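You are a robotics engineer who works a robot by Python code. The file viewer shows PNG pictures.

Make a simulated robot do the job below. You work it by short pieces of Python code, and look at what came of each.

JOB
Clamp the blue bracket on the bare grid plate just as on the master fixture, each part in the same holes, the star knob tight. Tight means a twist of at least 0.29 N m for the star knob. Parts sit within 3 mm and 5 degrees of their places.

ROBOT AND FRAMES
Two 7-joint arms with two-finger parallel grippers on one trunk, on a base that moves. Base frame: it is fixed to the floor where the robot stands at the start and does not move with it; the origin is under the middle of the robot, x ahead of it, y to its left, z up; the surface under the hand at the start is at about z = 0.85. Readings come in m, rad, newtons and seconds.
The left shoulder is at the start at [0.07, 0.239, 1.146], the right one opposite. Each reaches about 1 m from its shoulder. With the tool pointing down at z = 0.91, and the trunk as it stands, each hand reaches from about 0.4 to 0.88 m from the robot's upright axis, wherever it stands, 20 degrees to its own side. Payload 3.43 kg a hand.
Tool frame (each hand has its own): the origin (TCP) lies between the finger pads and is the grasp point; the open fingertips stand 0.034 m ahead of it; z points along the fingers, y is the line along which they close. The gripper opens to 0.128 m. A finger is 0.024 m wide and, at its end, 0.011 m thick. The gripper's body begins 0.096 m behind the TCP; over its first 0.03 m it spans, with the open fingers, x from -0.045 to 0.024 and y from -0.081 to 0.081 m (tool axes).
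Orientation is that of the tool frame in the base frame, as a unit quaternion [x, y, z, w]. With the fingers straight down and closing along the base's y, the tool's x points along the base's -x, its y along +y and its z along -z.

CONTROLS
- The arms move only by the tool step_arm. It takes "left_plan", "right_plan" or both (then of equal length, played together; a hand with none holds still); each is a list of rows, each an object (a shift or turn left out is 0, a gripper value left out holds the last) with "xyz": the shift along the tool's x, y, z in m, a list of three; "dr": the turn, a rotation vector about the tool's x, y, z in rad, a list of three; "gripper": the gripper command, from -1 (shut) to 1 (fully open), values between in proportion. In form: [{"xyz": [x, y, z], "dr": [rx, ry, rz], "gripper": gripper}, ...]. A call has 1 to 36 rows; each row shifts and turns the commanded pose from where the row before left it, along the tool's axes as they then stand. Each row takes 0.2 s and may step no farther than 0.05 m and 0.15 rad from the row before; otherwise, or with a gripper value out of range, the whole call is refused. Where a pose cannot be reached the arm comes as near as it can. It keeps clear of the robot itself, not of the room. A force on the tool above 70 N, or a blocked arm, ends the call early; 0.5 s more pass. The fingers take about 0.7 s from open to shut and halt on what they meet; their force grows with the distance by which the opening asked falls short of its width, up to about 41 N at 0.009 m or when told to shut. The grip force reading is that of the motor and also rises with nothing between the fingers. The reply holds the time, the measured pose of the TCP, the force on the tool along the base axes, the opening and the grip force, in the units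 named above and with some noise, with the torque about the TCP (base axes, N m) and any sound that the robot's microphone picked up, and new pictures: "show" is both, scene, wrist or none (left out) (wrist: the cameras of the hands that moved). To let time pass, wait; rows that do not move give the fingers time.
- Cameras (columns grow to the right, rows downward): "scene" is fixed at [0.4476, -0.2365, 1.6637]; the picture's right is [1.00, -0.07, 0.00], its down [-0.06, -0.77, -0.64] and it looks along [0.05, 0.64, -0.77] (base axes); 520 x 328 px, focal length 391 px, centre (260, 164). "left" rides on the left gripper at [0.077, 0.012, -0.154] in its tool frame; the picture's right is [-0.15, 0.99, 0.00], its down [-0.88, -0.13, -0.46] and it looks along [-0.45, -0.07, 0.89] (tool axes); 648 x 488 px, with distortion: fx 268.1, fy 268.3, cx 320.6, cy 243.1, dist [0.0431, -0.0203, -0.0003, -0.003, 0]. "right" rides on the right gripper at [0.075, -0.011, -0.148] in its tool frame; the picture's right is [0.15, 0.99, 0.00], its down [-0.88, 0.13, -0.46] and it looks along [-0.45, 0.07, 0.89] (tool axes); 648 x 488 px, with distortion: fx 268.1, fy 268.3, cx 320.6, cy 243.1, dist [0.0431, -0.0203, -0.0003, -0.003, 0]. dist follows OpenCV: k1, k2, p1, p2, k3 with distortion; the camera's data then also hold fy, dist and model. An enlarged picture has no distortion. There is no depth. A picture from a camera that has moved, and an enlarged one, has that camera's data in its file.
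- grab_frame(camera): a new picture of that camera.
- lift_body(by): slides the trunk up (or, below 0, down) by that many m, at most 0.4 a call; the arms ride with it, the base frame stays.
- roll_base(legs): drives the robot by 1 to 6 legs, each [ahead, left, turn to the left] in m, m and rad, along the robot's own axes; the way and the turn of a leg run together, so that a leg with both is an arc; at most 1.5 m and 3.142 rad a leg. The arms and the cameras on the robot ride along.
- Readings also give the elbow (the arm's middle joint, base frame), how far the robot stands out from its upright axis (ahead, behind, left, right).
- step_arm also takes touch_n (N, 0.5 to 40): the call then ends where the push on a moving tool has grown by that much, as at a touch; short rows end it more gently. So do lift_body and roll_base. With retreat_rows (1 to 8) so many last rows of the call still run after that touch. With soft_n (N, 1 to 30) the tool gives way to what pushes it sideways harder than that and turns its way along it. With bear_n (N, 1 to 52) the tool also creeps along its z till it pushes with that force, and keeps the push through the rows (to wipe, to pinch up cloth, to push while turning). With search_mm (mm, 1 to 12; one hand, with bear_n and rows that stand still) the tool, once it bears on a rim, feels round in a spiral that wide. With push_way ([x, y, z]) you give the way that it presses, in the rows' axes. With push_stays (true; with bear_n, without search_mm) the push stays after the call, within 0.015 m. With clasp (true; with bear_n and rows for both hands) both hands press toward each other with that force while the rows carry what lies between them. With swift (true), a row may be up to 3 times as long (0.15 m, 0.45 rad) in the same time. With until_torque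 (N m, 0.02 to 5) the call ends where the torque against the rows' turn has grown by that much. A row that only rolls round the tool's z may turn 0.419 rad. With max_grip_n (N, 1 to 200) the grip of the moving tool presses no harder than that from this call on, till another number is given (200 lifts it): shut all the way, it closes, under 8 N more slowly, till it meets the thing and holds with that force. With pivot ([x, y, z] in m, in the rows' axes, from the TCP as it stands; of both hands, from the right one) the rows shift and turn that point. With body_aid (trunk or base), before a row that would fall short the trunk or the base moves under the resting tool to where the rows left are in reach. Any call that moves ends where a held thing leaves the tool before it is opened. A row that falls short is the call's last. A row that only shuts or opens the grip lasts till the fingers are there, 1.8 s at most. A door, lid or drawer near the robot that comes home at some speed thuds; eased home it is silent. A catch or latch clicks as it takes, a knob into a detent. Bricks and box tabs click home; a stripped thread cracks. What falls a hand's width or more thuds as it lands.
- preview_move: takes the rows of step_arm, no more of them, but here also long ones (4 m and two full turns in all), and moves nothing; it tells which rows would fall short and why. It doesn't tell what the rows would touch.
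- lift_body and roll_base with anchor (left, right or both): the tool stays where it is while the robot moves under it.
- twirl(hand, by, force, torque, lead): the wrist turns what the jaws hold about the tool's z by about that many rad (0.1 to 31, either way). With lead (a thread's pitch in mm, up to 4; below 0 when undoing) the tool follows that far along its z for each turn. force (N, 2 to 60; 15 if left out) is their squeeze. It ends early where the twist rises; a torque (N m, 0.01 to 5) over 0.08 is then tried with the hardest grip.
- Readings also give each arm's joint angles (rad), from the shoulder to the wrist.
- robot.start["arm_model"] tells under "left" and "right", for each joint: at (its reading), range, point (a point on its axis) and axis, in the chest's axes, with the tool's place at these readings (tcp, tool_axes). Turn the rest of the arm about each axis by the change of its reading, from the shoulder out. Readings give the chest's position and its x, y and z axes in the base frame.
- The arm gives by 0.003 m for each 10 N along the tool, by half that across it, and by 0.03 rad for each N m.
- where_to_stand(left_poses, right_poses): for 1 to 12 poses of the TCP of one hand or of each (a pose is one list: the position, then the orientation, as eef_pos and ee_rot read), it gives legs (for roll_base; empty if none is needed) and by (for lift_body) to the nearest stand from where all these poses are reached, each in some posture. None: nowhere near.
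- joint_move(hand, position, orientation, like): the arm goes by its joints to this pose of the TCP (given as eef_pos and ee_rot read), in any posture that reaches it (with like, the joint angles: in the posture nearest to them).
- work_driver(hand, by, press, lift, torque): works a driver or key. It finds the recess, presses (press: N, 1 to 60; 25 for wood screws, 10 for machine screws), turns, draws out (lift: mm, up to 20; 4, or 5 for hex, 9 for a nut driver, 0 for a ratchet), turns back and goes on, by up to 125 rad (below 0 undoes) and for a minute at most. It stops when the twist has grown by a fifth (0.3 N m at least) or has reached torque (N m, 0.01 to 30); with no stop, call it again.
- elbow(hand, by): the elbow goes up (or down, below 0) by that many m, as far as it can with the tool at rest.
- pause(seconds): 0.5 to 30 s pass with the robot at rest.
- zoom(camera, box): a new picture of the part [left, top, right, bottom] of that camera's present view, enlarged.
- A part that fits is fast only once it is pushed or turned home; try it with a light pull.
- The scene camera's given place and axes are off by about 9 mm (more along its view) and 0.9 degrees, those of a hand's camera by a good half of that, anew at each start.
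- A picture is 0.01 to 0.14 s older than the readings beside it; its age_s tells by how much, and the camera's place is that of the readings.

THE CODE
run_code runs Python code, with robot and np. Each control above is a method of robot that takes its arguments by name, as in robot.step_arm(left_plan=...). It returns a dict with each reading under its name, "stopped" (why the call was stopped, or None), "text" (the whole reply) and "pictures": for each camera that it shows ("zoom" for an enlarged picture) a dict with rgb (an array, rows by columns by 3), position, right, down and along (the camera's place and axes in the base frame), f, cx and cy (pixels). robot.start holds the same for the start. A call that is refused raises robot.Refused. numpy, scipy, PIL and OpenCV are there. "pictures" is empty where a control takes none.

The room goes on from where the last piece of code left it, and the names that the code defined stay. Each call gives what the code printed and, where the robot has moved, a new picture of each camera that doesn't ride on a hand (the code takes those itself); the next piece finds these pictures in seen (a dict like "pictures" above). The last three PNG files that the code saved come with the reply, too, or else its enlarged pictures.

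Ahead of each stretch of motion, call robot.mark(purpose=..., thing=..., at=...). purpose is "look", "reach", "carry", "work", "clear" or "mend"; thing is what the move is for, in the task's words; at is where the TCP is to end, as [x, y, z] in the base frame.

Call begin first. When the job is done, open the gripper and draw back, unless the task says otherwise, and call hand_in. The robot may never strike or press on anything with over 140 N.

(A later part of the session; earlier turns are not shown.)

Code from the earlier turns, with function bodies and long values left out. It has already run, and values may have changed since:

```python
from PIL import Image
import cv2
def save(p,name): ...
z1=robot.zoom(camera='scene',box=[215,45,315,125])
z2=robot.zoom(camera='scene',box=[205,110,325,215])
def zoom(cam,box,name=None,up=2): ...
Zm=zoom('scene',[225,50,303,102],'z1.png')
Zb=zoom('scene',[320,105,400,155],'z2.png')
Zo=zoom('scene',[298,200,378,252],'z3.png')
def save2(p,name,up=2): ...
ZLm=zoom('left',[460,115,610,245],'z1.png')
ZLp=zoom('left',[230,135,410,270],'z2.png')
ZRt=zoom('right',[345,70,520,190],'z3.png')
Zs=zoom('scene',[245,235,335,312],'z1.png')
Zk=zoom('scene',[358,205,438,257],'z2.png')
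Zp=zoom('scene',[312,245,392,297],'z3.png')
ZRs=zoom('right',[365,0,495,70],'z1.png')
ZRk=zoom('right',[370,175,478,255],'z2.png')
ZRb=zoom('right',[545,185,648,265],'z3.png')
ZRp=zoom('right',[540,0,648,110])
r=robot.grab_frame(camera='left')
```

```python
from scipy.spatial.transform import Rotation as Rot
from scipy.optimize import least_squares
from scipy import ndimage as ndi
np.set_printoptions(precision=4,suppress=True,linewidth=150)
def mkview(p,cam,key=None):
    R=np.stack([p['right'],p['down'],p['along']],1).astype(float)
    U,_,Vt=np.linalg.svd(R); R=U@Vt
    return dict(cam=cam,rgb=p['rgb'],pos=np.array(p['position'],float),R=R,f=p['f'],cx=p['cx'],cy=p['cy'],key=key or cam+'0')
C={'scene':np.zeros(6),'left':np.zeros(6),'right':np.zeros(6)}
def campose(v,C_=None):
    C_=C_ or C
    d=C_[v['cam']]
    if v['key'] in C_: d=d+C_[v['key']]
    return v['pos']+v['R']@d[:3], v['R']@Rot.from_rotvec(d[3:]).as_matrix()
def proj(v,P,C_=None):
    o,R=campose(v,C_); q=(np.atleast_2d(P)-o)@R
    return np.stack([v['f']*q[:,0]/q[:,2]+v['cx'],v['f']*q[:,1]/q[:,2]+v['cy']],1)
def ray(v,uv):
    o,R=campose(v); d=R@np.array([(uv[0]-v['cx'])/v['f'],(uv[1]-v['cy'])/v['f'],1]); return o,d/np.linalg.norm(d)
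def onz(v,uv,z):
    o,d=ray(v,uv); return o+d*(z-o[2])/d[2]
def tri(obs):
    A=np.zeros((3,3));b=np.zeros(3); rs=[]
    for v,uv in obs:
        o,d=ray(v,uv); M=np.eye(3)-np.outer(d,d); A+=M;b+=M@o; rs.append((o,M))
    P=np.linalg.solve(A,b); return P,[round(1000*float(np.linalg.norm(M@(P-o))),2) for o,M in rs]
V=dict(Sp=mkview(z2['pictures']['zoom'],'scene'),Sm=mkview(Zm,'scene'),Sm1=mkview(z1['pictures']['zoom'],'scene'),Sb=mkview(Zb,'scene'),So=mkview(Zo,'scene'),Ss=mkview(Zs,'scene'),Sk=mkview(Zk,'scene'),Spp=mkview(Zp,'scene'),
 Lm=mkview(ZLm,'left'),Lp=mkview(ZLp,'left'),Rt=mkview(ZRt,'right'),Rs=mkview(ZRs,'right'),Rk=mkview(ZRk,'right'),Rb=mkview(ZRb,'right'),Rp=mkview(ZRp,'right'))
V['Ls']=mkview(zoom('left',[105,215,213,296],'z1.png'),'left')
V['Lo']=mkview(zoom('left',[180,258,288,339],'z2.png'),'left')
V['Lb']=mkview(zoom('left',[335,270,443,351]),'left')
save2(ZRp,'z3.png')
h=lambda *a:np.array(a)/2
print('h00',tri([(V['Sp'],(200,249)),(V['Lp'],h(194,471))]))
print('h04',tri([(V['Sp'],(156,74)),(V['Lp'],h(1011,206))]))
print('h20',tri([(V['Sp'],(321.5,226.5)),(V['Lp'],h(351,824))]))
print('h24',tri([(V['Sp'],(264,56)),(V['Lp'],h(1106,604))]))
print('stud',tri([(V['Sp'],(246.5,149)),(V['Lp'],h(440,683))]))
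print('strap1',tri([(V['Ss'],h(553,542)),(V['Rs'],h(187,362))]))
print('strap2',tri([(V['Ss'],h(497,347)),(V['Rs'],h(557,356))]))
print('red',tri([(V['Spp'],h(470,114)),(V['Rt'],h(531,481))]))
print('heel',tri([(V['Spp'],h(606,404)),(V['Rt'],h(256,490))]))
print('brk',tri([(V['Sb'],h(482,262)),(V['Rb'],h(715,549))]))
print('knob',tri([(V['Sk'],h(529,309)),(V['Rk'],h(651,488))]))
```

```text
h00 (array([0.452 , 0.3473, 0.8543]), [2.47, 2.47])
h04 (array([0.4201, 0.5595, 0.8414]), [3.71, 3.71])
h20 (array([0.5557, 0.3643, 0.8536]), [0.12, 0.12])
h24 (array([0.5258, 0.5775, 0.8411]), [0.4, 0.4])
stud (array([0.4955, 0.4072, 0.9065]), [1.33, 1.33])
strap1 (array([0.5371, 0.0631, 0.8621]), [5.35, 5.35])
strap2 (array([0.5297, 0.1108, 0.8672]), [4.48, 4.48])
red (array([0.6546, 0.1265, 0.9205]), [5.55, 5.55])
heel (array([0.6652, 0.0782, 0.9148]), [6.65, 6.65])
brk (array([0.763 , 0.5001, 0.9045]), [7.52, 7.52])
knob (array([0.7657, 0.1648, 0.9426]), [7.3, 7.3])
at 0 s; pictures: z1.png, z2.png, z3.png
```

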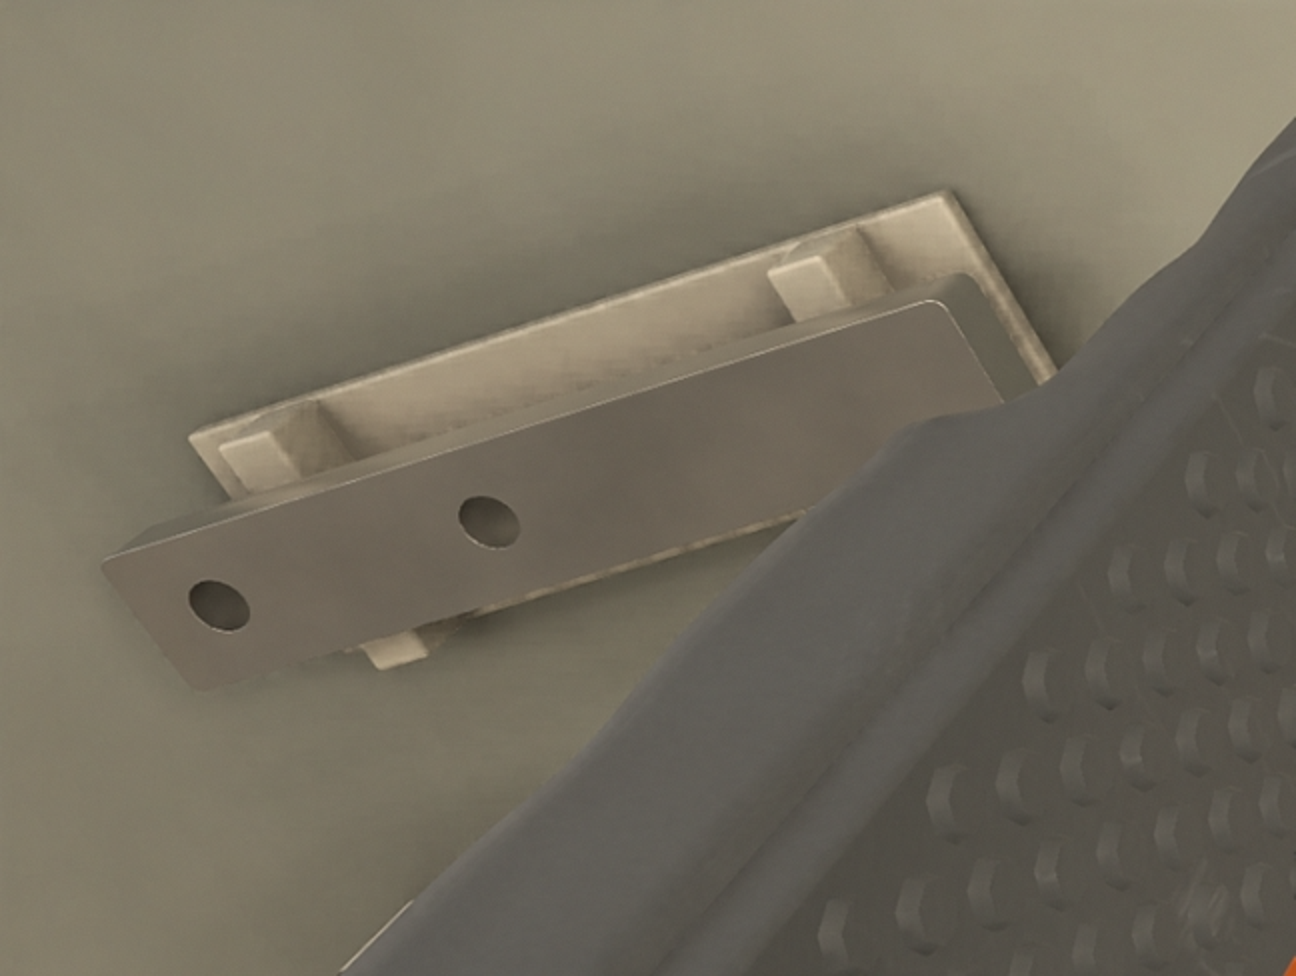

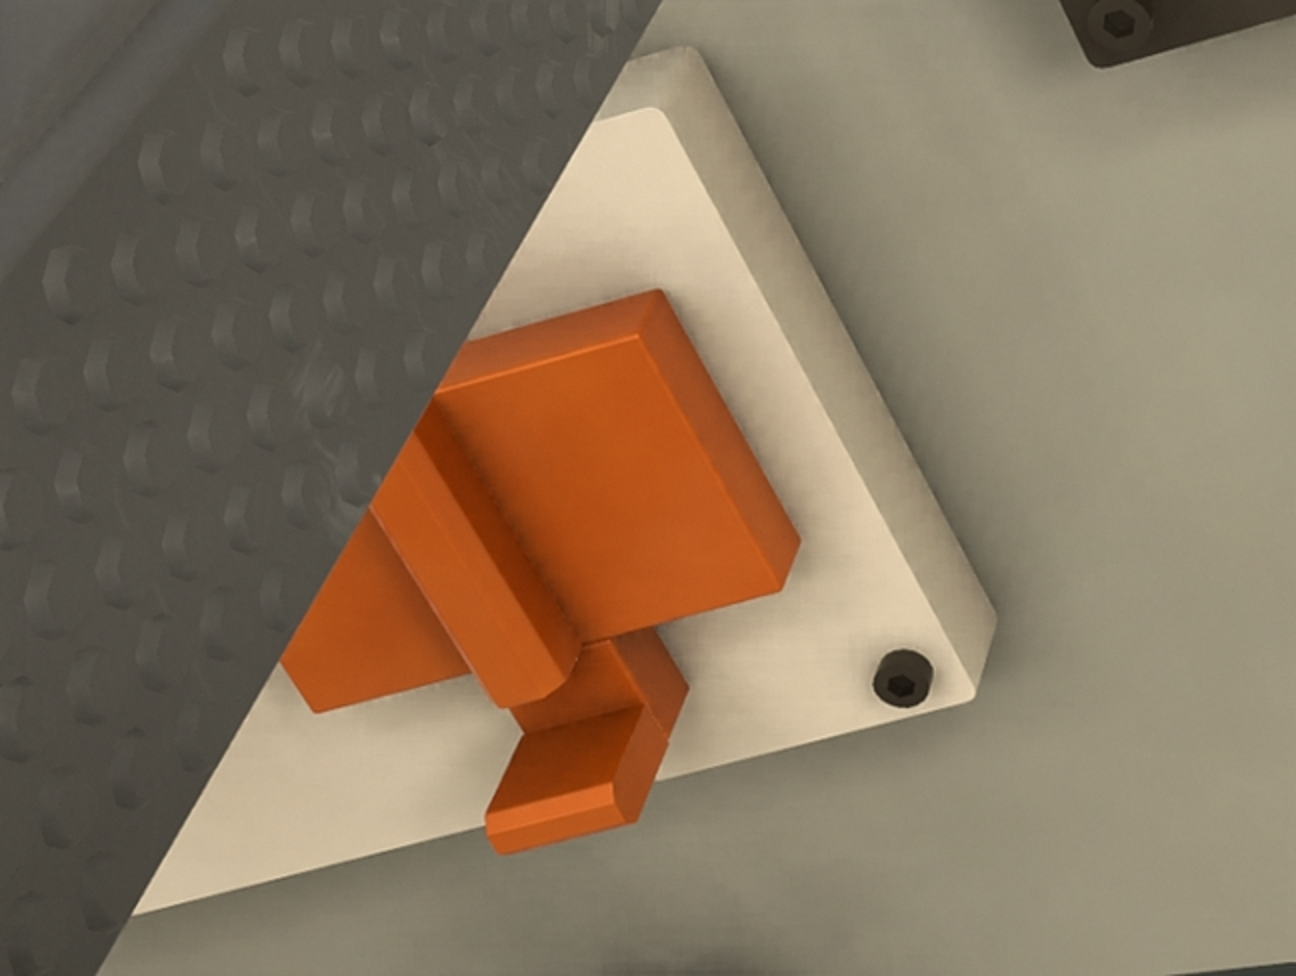

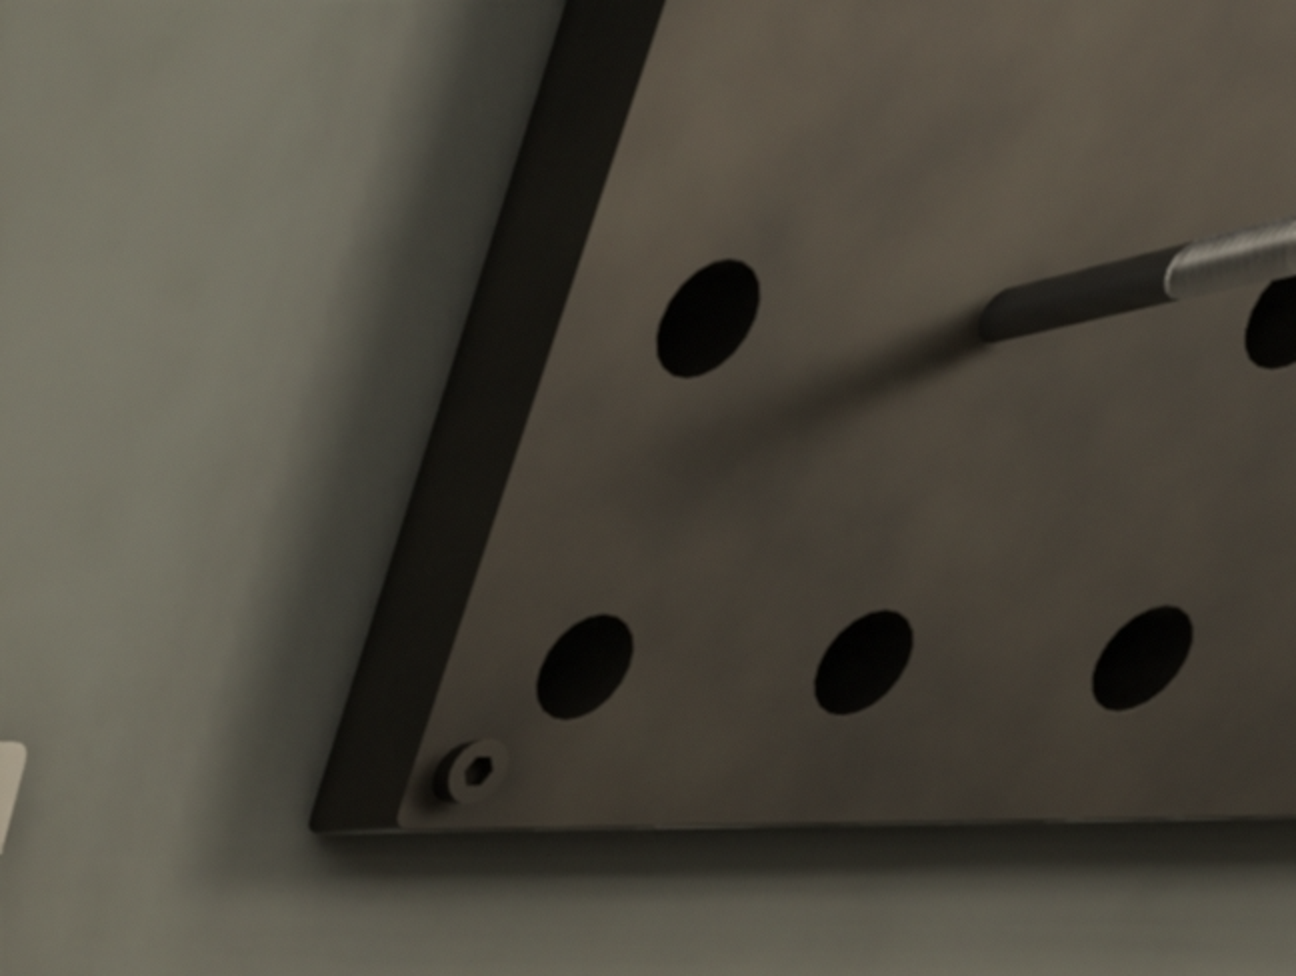

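```python
def Rz(a): return Rot.from_rotvec([0,0,a]).as_matrix()
gridobs=[]
for (c,r),uv in {(0,0):(200,249),(0,1):(188,201),(0,2):(176.5,156.5),(0,3):(166,114),(0,4):(156,74),(1,0):(261,237.5),(1,2):(234,146),(1,3):(222,104),(1,4):(210,65),(2,0):(321.5,226.5),(2,1):(306,180),(2,2):(291,136),(2,3):(277,95),(2,4):(264,56)}.items(): gridobs.append(('Sp',0,c,r,np.array(uv)))
for (c,r),uv in {(0,0):(194,471),(0,1):(389,408),(0,2):(590,343),(0,3):(797,276),(0,4):(1011,206),(1,0):(276,655),(1,2):(656,538),(1,3):(855,477),(1,4):(1061,414),(2,0):(351,824),(2,1):(531,771),(2,2):(717,717),(2,3):(909,661),(2,4):(1106,604)}.items(): gridobs.append(('Lp',0,c,r,h(*uv)))
for (c,r),uv in {(1,0):(708,318),(2,0):(585,666),(2,1):(864,662),(2,2):(1142,658)}.items(): gridobs.append(('Rp',0,c,r,h(*uv)))
for (c,r),uv in {(0,1):(215,486),(0,2):(456,413),(0,4):(961,263),(1,4):(941,492),(2,4):(923,703)}.items(): gridobs.append(('Lm',1,c,r,h(*uv)))
for (c,r),uv in {(0,1):(318,546),(0,2):(277,421),(2,0):(765,614),(2,1):(713,485),(2,2):(663,361),(2,4):(570,133)}.items(): gridobs.append(('Sm',1,c,r,h(*uv)))
pts={'strap1':[('Ss',h(553,542)),('Rs',h(187,362)),('Ls',h(219,606))],
'strap2':[('Ss',h(497,347)),('Rs',h(557,356)),('Ls',h(489,522))],
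'red':[('Spp',h(470,114)),('Rt',h(531,481))],
'heel':[('Spp',h(606,404)),('Rt',h(256,490))],
'brk':[('Sb',h(482,262)),('Rb',h(715,549))],
'knob':[('Sk',h(529,309)),('Rk',h(651,488))],
'trayscrew':[('So',h(656,76)),('Rt',h(1035,747)),('Lo',h(901,685))],
'n1':[('So',h(229,161)),('Rt',h(1146,313)),('Lo',h(638,335))],
'n2':[('So',h(512,104)),('Rt',h(1075,602)),('Lo',h(781,591))],
'n3':[('So',h(686,520)),('Rt',h(657,611)),('Lo',h(316,713))],
'n4':[('So',h(386,585)),('Rt',h(703,321))],
'stud':[('Sp',(246.5,149)),('Lp',h(440,683))],
}
names=list(pts)
x0=np.r_[np.zeros(18),0.49,0.45,0.14,0.45,0.75,0.14,0.87,0.05,np.concatenate([tri([(V[k],uv) for k,uv in pts[n]])[0] for n in names])]
def res(x,fixpitch=True):
    C_={'scene':x[:6],'left':x[6:12],'right':x[12:18]}; out=[]
    out+=list(x[:3]/np.array([.005,.005,.009]))+list(x[3:6]/0.009)
    for k in (6,12): out+=list(x[k:k+3]/np.array([.003,.003,.005]))+list(x[k+3:k+6]/0.005)
    z,pitch=x[24],x[25]
    if fixpitch: out.append((pitch-.05)/1e-5)
    for k,pl,c,r,uv in gridobs:
        g=x[18+3*pl:21+3*pl]; P=np.array([g[0],g[1],z])+Rz(g[2])@np.array([(c-1)*pitch,(r-2)*pitch,0])
        out+=list((proj(V[k],P,C_)[0]-uv)/0.5)
    for i,n in enumerate(names):
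        for k,uv in pts[n]: out+=list((proj(V[k],x[26+3*i:29+3*i],C_)[0]-uv)/0.8)
    g=lambda n:x[26+3*names.index(n):29+3*names.index(n)]
    out+=[(g('strap1')[2]-g('strap2')[2])/.0002]+[(g('n1')[2]-g(n)[2])/.0003 for n in('n2','n3','n4')]
    return np.array(out)
for fp in (False,True):
    s=least_squares(res,x0,args=(fp,),x_scale=0.01); x=s.x
    print('cost',s.cost,len(s.fun)); print(x[:18].reshape(3,6)); print(x[18:26])
    cov=np.linalg.inv(s.jac.T@s.jac); print('sd',np.sqrt(np.diag(cov))[18:26])
    for i,n in enumerate(names): print(n,x[26+3*i:29+3*i])
C.update({'scene':x[:6].copy(),'left':x[6:12].copy(),'right':x[12:18].copy()})
PT={n:x[26+3*i:29+3*i].copy() for i,n in enumerate(names)}
V['Lf1']=mkview(zoom('left',[180,200,288,281],'z1.png'),'left')
V['Lf2']=mkview(zoom('left',[390,170,498,251],'z2.png'),'left')
V['Rf1']=mkview(zoom('right',[170,175,278,256],'z3.png'),'right')
```

```text
cost 33.10847168057155 168
[[-0.     -0.0033  0.0116  0.0057 -0.0166 -0.004 ]
 [ 0.0011 -0.0022  0.0134  0.0132 -0.0086  0.0006]
 [-0.0027  0.0017 -0.0149  0.0003  0.0092  0.0019]]
[0.4724 0.4593 0.1644 0.5008 0.7797 0.1638 0.8664 0.0502]
sd [0.0025 0.0027 0.0031 0.003  0.0045 0.0031 0.0043 0.0003]
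strap1 [0.5269 0.069  0.871 ]
strap2 [0.5187 0.1185 0.8709]
red [0.6468 0.1414 0.9081]
heel [0.656  0.0869 0.9157]
brk [0.7662 0.5607 0.8657]
knob [0.7823 0.2102 0.8762]
trayscrew [0.6846 0.2855 0.8687]
n1 [0.5988 0.2658 0.8783]
n2 [0.6535 0.2748 0.8784]
n3 [0.6682 0.1865 0.8782]
n4 [0.6133 0.1771 0.8783]
stud [0.4805 0.4096 0.9193]
cost 33.36241835617608 169
[[-0.     -0.0039  0.0141  0.0056 -0.0166 -0.0039]
 [-0.0001 -0.0014  0.0138  0.0131 -0.0087  0.0007]
 [-0.0017  0.0012 -0.0151  0.0005  0.0093  0.0019]]
[0.4724 0.4581 0.1643 0.5007 0.7769 0.1637 0.8685 0.05  ]
sd [0.0025 0.002  0.0031 0.003  0.0021 0.0031 0.003  0.    ]
strap1 [0.5267 0.0696 0.8731]
strap2 [0.5185 0.1189 0.8731]
red [0.646  0.1416 0.9101]
heel [0.6552 0.0874 0.9177]
brk [0.7648 0.5589 0.8679]
knob [0.7808 0.21   0.8784]
trayscrew [0.6837 0.285  0.8708]
n1 [0.5982 0.2654 0.8804]
n2 [0.6527 0.2744 0.8805]
n3 [0.6673 0.1865 0.8803]
n4 [0.6126 0.1772 0.8804]
stud [0.4805 0.4086 0.9213]
at 0 s; pictures: z1.png, z2.png, z3.png
```

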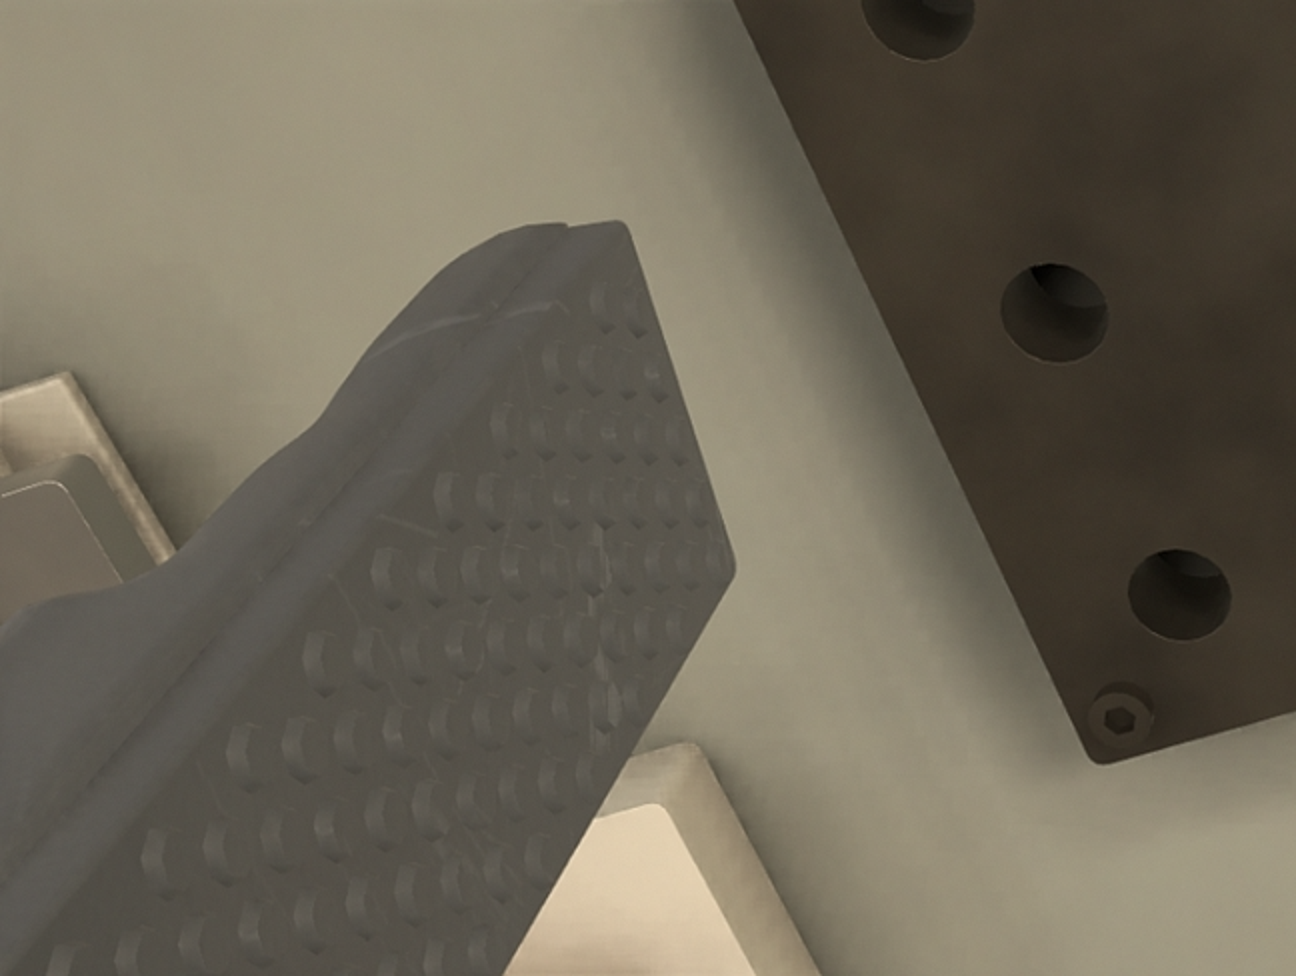

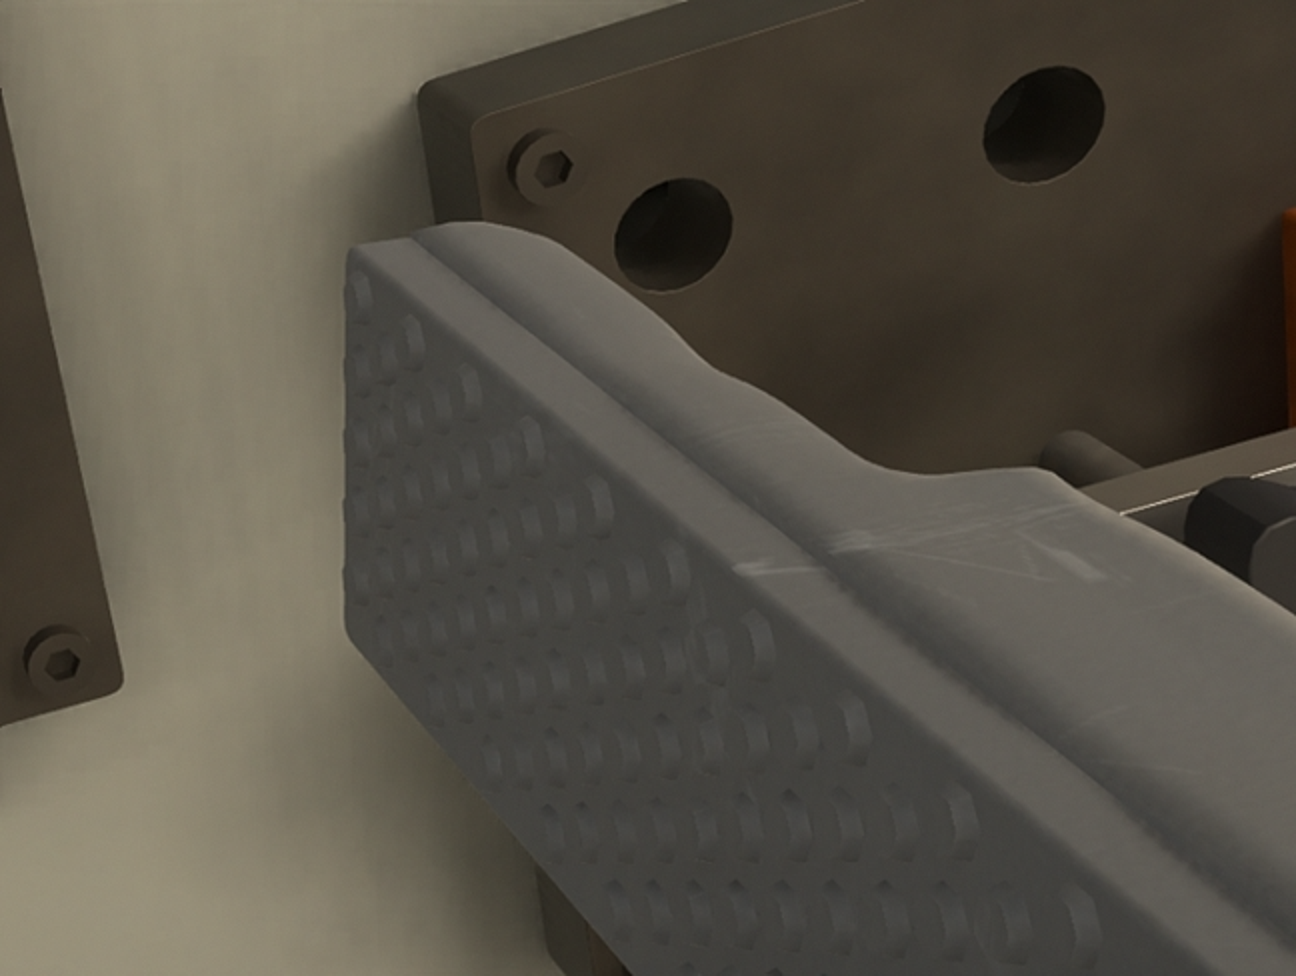

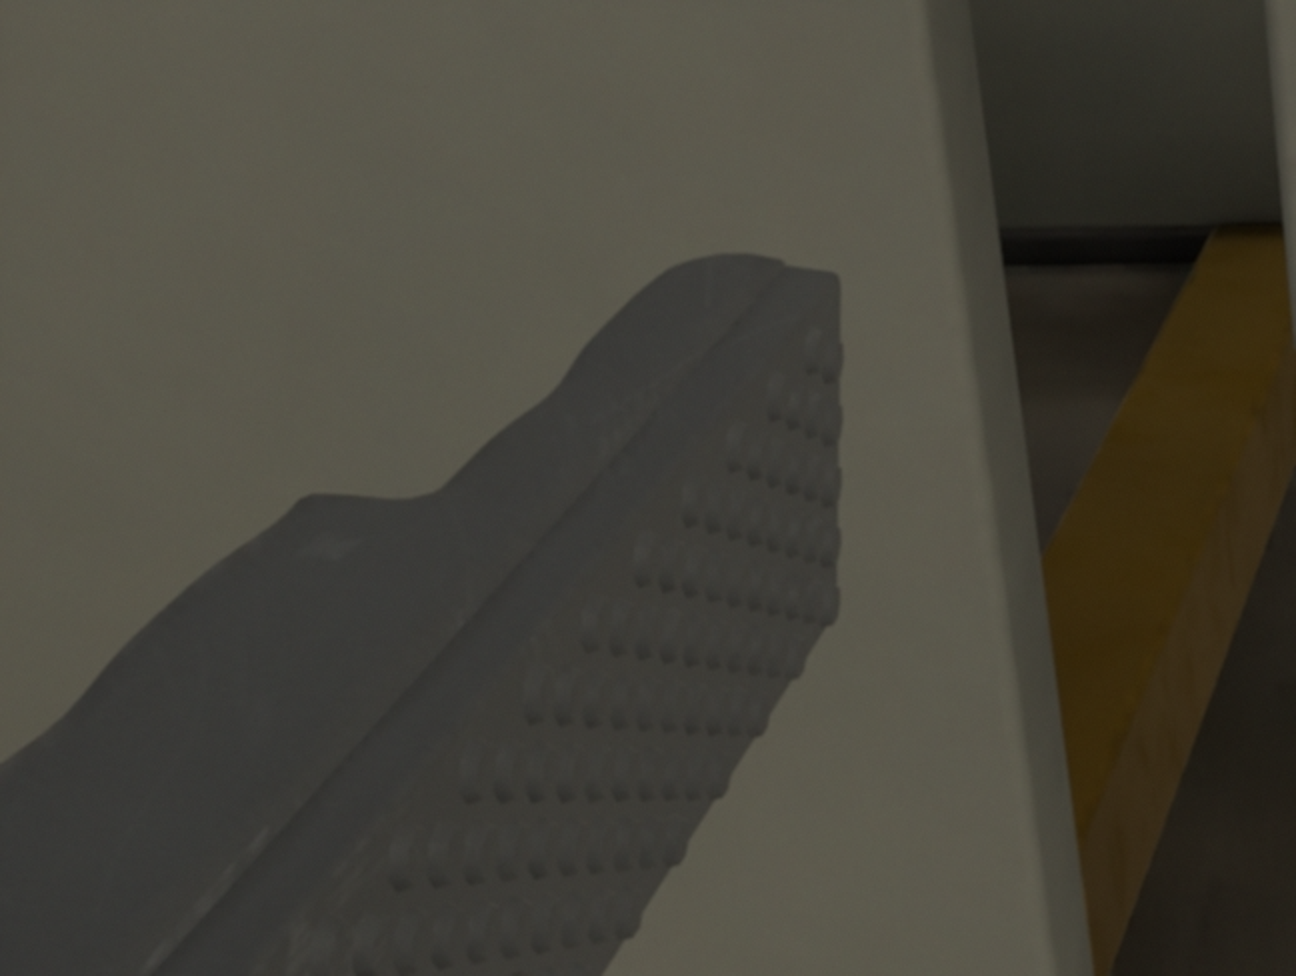

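```python
st=robot.start
def tool(r,hand): return np.array(r[hand+'_eef_pos'],float),Rot.from_quat(r[hand+'_ee_rot']).as_matrix()
print(st['left_ee_rot'],st['left_eef_pos'])
fobs=[('Lf1','left',(.012,-.064),h(626,221)),('Lf1','left',(-.012,-.064),h(738,571)),('Lf2','left',(.012,.064),h(348,247)),('Lf2','left',(-.012,.064),h(346,634)),
('Rf1','right',(.012,-.064),h(839,273)),('Rf1','right',(-.012,-.064),h(838,619)),('Rk','right',(.012,.064),h(428,549)),('Rk','right',(-.012,.064),h(330,860))]
Cs=dict(C)
for lab,CC in (('nominal',{k:np.zeros(6) for k in C}),('fit',Cs)):
    C.update(CC); print(lab)
    for k,hand,xy,uv in fobs:
        p,R=tool(st,hand); o,d=ray(V[k],uv); o=R.T@(o-p); d=R.T@d
        print(hand,xy,o+d*(0.034-o[2])/d[2],o)
```

```text
[-0.001, 1.0, 0.0, 0.0] [0.3885, 0.4732, 1.1745]
nominal
left (0.012, -0.064) [ 0.0107 -0.0648  0.034 ] [ 0.0759  0.0117 -0.1544]
left (-0.012, -0.064) [-0.0143 -0.0648  0.034 ] [ 0.0759  0.0117 -0.1544]
left (0.012, 0.064) [0.0118 0.0728 0.034 ] [ 0.0759  0.0117 -0.1544]
left (-0.012, 0.064) [-0.0133  0.0731  0.034 ] [ 0.0759  0.0117 -0.1544]
right (0.012, -0.064) [ 0.012  -0.0576  0.034 ] [ 0.0773 -0.0107 -0.1481]
right (-0.012, -0.064) [-0.0101 -0.0574  0.034 ] [ 0.0773 -0.0107 -0.1481]
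right (0.012, 0.064) [0.0126 0.0613 0.034 ] [ 0.0773 -0.0107 -0.1481]
right (-0.012, 0.064) [-0.0088  0.0613  0.034 ] [ 0.0773 -0.0107 -0.1481]
fit
left (0.012, -0.064) [ 0.0132 -0.0615  0.034 ] [ 0.0709  0.0108 -0.1415]
left (-0.012, -0.064) [-0.0099 -0.0614  0.034 ] [ 0.0709  0.0108 -0.1415]
left (0.012, 0.064) [0.0138 0.0662 0.034 ] [ 0.0709  0.0108 -0.1415]
left (-0.012, 0.064) [-0.0093  0.0663  0.034 ] [ 0.0709  0.0108 -0.1415]
right (0.012, -0.064) [ 0.0129 -0.0616  0.034 ] [ 0.0828 -0.0132 -0.1621]
right (-0.012, -0.064) [-0.0108 -0.0613  0.034 ] [ 0.0828 -0.0132 -0.1621]
right (0.012, 0.064) [0.0135 0.0665 0.034 ] [ 0.0828 -0.0132 -0.1621]
right (-0.012, 0.064) [-0.0096  0.0665  0.034 ] [ 0.0828 -0.0132 -0.1621]
at 0 s; pictures: none, as the robot has not moved
```

```python
def res2(x):
    out=list(res(x[:-2],True)); C_={'scene':x[:6],'left':x[6:12],'right':x[12:18]}
    for k in (8,14): out[k]*=0.5
    for k,hand,xy,uv in fobs:
        p,R=tool(st,hand); P=p+R@np.array([np.sign(xy[0])*x[-1],xy[1],x[-2]])
        out+=list((proj(V[k],P,C_)[0]-uv)/3)
    out.append((x[-2]-.034)/.0007)
    return np.array(out)
s=least_squares(res2,np.r_[x,0.034,0.012],x_scale=0.01); xx=s.x
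print('cost',s.cost,len(s.fun)); print(xx[:18].reshape(3,6)); print(xx[18:26],xx[-2:]); print(s.fun[-17:])
C.update({'scene':xx[:6].copy(),'left':xx[6:12].copy(),'right':xx[12:18].copy()})
PT={n:xx[26+3*i:29+3*i].copy() for i,n in enumerate(names)}
for n in PT: print(n,PT[n])
G=xx[18:21].copy(); GM=xx[21:24].copy(); ZP=xx[24]
def ortho(v,c,yaw,z,half=(.06,.06),res_=0.0002,grid=0.01,gain=1):
    xs=np.arange(-half[0],half[0],res_); ys=np.arange(half[1],-half[1],-res_)
    X,Y=np.meshgrid(xs,ys); P=np.stack([X.ravel(),Y.ravel(),0*X.ravel()],1)@Rz(yaw).T+np.array([c[0],c[1],z])
    uv=proj(v,P)-0.5
    im=cv2.remap(v['rgb'],uv[:,0].reshape(X.shape).astype('f4'),uv[:,1].reshape(X.shape).astype('f4'),cv2.INTER_CUBIC)
    im=np.clip(im.astype(float)*gain,0,255).astype('u1')
    if grid:
        for gx in np.arange(-20,21)*grid:
            for gy in np.arange(-20,21)*grid:
                i=int(round((gx+half[0])/res_)); j=int(round((half[1]-gy)/res_))
                if 0<=i<im.shape[1] and 0<=j<im.shape[0]: cv2.drawMarker(im,(i,j),(0,255,0) if (gx==0 or gy==0) else (255,255,255),cv2.MARKER_CROSS,5 if (gx or gy) else 15,1)
    return im
def tile(ims,name):
    H=max(i.shape[0] for i in ims); Image.fromarray(np.hstack([np.pad(i,((0,H-i.shape[0]),(0,4),(0,0))) for i in ims])).save(name)
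def loc(P,g,z=None): return Rz(g[2]).T@(np.array(P)-np.array([g[0],g[1],ZP if z is None else z]))
for n,a,b in [('redtop',(232,163),(859,378)),('knobtop',(515,268),(428,817)),('strapL',(387,158),(797,583)),('strapR',(489,146),(792,701)),('dimple',(385,222),(694,569)),('nestcorner',(378,417),(386,556)),('nestcorner_b',(380,452),(367,540)),('nestfar',(305,201),(850,427)),('stop',(640,216),(629,855)),('stop2',(621,159),(745,828))]:
    P,e=tri([(V['Sm'],h(*a)),(V['Lm'],h(*b))]); print(n,1000*loc(P,GM),e)
```

```text
cost 30.857819794833016 186
[[ 0.001  -0.0024  0.0126  0.0057 -0.0155 -0.0024]
 [-0.0021  0.0005  0.0145  0.0123 -0.009   0.0025]
 [-0.0043  0.0023 -0.0149  0.001   0.0084  0.0035]]
[0.4744 0.4557 0.1625 0.5033 0.7744 0.162  0.869  0.05  ] [0.034  0.0117]
[-0.4451 -0.766  -0.3    -0.373   0.1087  0.3574  0.0032  0.6749  0.7706 -0.114   0.0547 -1.1509 -0.2297  0.723  -0.2678  0.9416  0.0618]
strap1 [0.528  0.0672 0.8735]
strap2 [0.5199 0.1165 0.8735]
red [0.6475 0.1391 0.9104]
heel [0.6565 0.0849 0.9179]
brk [0.767  0.5562 0.8681]
knob [0.7822 0.207  0.8791]
trayscrew [0.6853 0.2823 0.8714]
n1 [0.5998 0.2629 0.8809]
n2 [0.6543 0.2718 0.881 ]
n3 [0.6688 0.1838 0.8808]
n4 [0.6141 0.1746 0.8809]
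stud [0.4824 0.4062 0.9217]
redtop [-50.1789  49.1165  42.6311] [0.27, 0.27]
knobtop [  0.2677 -49.1755  73.5881] [0.24, 0.24]
strapL [-12.6989  37.3632  46.1023] [0.11, 0.11]
strapR [13.9313 38.5315 44.7009] [0.21, 0.21]
dimple [-16.3404  25.1327  35.8567] [0.46, 0.46]
nestcorner [-28.8363 -22.979   14.6255] [0.19, 0.19]
nestcorner_b [-27.7758 -19.518    1.0253] [0.01, 0.01]
nestfar [-27.8129  69.8503  13.3274] [0.43, 0.43]
stop [46.9052 14.0746 35.0507] [0.0, 0.0]
stop2 [47.7727 37.671  35.3432] [0.15, 0.15]
at 0 s; pictures: none, as the robot has not moved
```

```python
def gp(g,x,y,z=0): return np.array([g[0],g[1],ZP])+Rz(g[2])@np.array([x,y,z])
c=gp(GM,0,.025)
tile([ortho(V['Sm'],c,GM[2],ZP+.0355),ortho(V['Lm'],c,GM[2],ZP+.0355)],'z1.png')
tile([ortho(V['Sm'],c,GM[2],ZP+.016),ortho(V['Lm'],c,GM[2],ZP+.016)],'z2.png')
a=onz(V['Sb'],h(431,218),.8681); b=onz(V['Sb'],h(535,302),.8681); yb=np.arctan2(*(b-a)[[1,0]]); print(a,b,yb,np.linalg.norm(b-a))
tile([ortho(V['Sb'],PT['brk'],yb,.8681),ortho(V['Rb'],PT['brk'],yb,.8681)],'z3.png')
```

```text
[0.759  0.5709 0.8681] [0.7759 0.5433 0.8681] -1.0197507024916528 0.03233885698992485
at 0 s; pictures: z1.png, z2.png, z3.png
```

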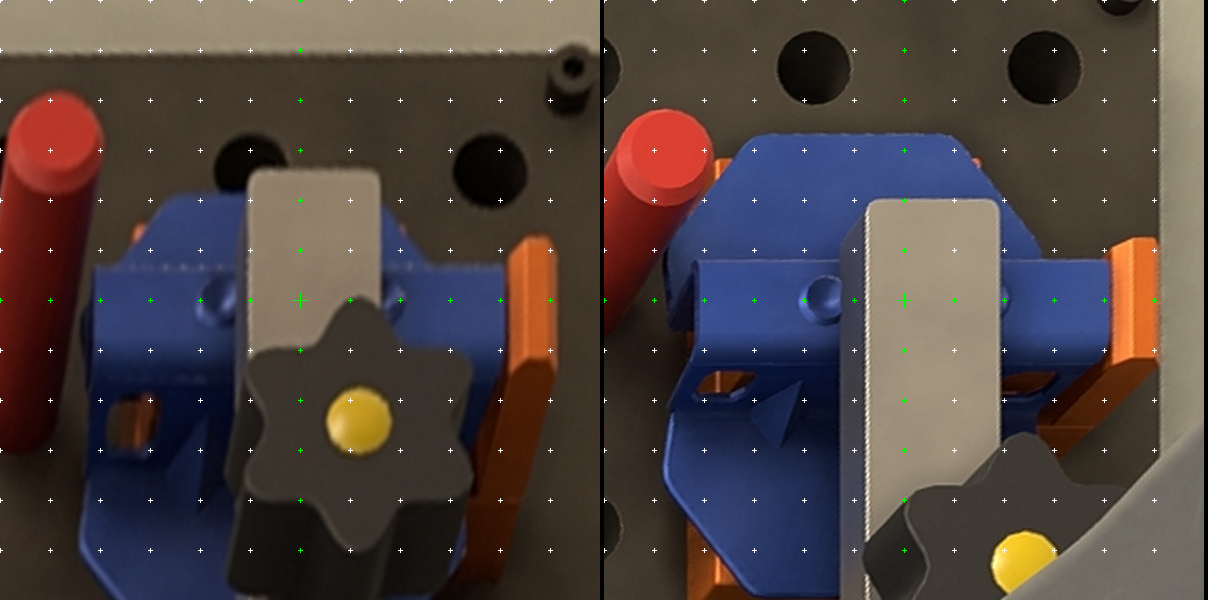

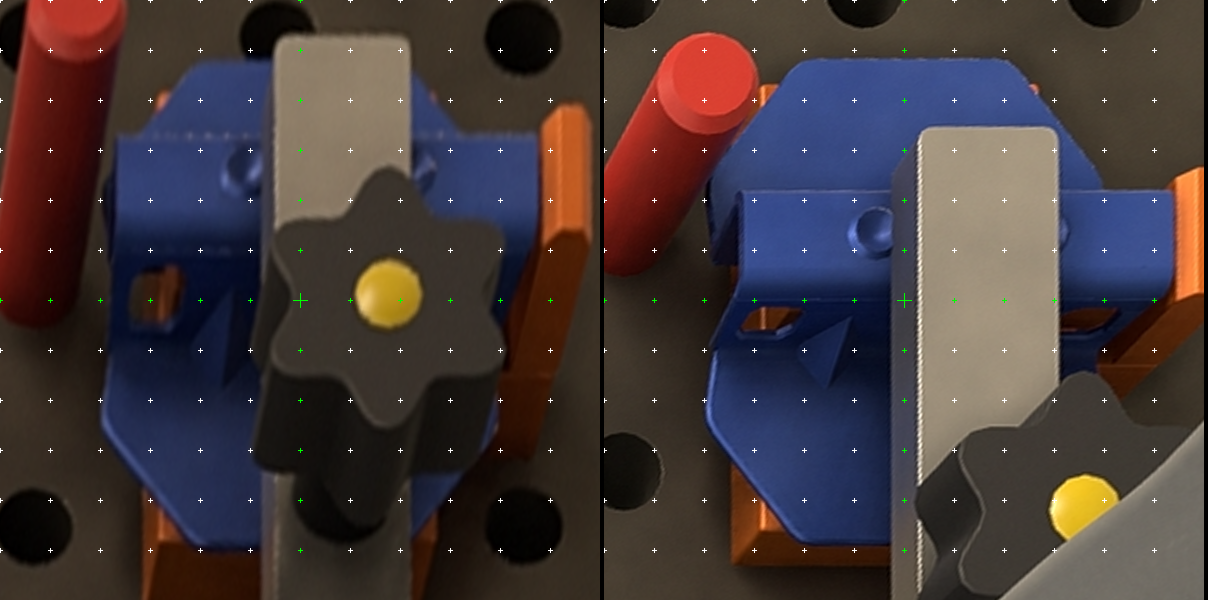

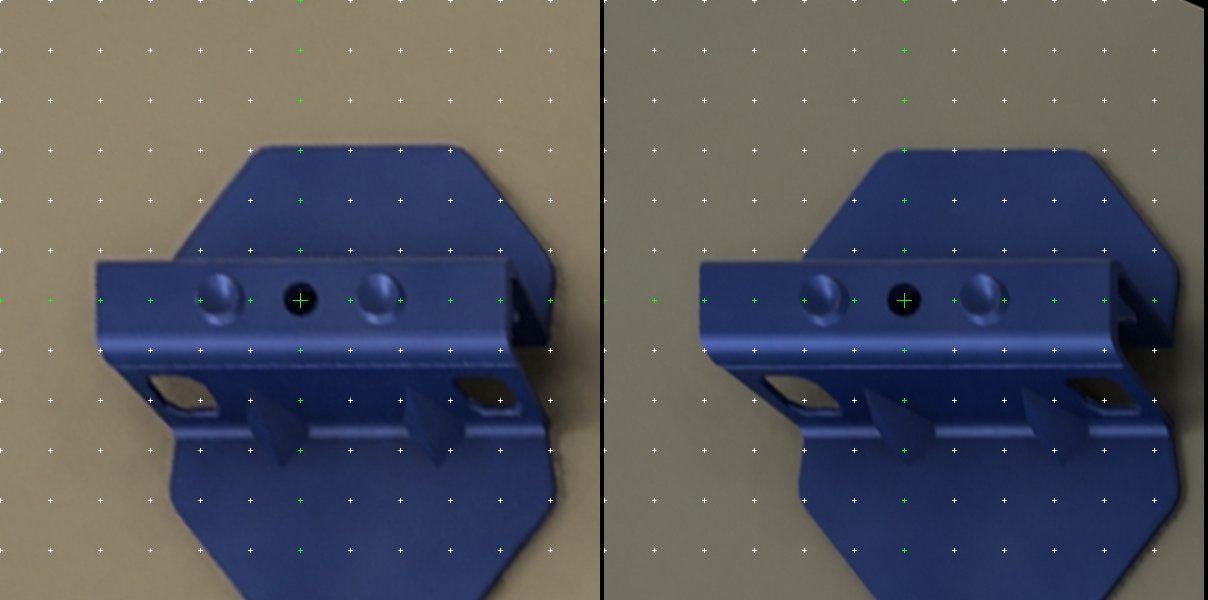

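```python
cn=np.mean([PT[n] for n in('n1','n2','n3','n4')],0); print(cn)
for n,obs in {'rib1':[('So',(308,305)),('Rt',(978,320))],'rib2':[('So',(598,247)),('Rt',(921,615)),('Lo',(546,697))],'rib3':[('So',(614,287)),('Rt',(877,616)),('Lo',(501,708))],'rib4':[('So',(325,347)),('Rt',(932,321))],
 'nb':[('So',(379,618)),('Rt',(680,321))],'nb2':[('So',(221,198)),('Lo',(661,289))],'ribb':[('So',(324,396)),('Rt',(892,322))],'ribc':[('So',(328,367)),('Rt',(911,321))],'stoptop':[('So',(711,160)),('Rt',(952,723)),('Lo',(621,822))]}.items():
    P,e=tri([(V[k],h(*uv)) for k,uv in obs]); print(n,1000*Rz(.164).T@(P-cn),e)
tile([ortho(V['So'],cn,.164,cn[2]),ortho(V['Rt'],cn,.164,cn[2]),ortho(V['Lo'],cn,.164,cn[2])],'z1.png')
tile([ortho(V['Sk'],PT['knob'],0,PT['knob'][2],half=(.03,.03),res_=.0001,gain=2),ortho(V['Rk'],PT['knob'],0,PT['knob'][2],half=(.03,.03),res_=.0001,gain=3)],'z2.png')
tile([ortho(V[k],PT['strap2'],.163,PT['strap2'][2],half=(.035,.1),res_=.0002,gain=1.3) for k in('Ss','Rs','Ls')],'z3.png')
```

```text
[0.6343 0.2233 0.8809]
rib1 [-27.2324   3.9268  13.8445] [0.42, 0.42]
rib2 [27.6048  4.8442 13.072 ] [0.46, 0.57, 0.15]
rib3 [27.6391 -3.7694 12.6863] [0.26, 0.35, 0.1]
rib4 [-27.2291  -5.295   14.4191] [0.49, 0.49]
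nb [-27.6591 -44.6738 -12.1405] [0.09, 0.09]
nb2 [-27.5697  44.8382 -12.8941] [0.02, 0.02]
ribb [-26.9547  -7.6768   2.2288] [0.0, 0.0]
ribc [-27.2777  -8.0673  11.9521] [0.6, 0.6]
stoptop [48.8528 11.4083 23.2064] [0.99, 0.84, 0.21]
at 0 s; pictures: z1.png, z2.png, z3.png
```

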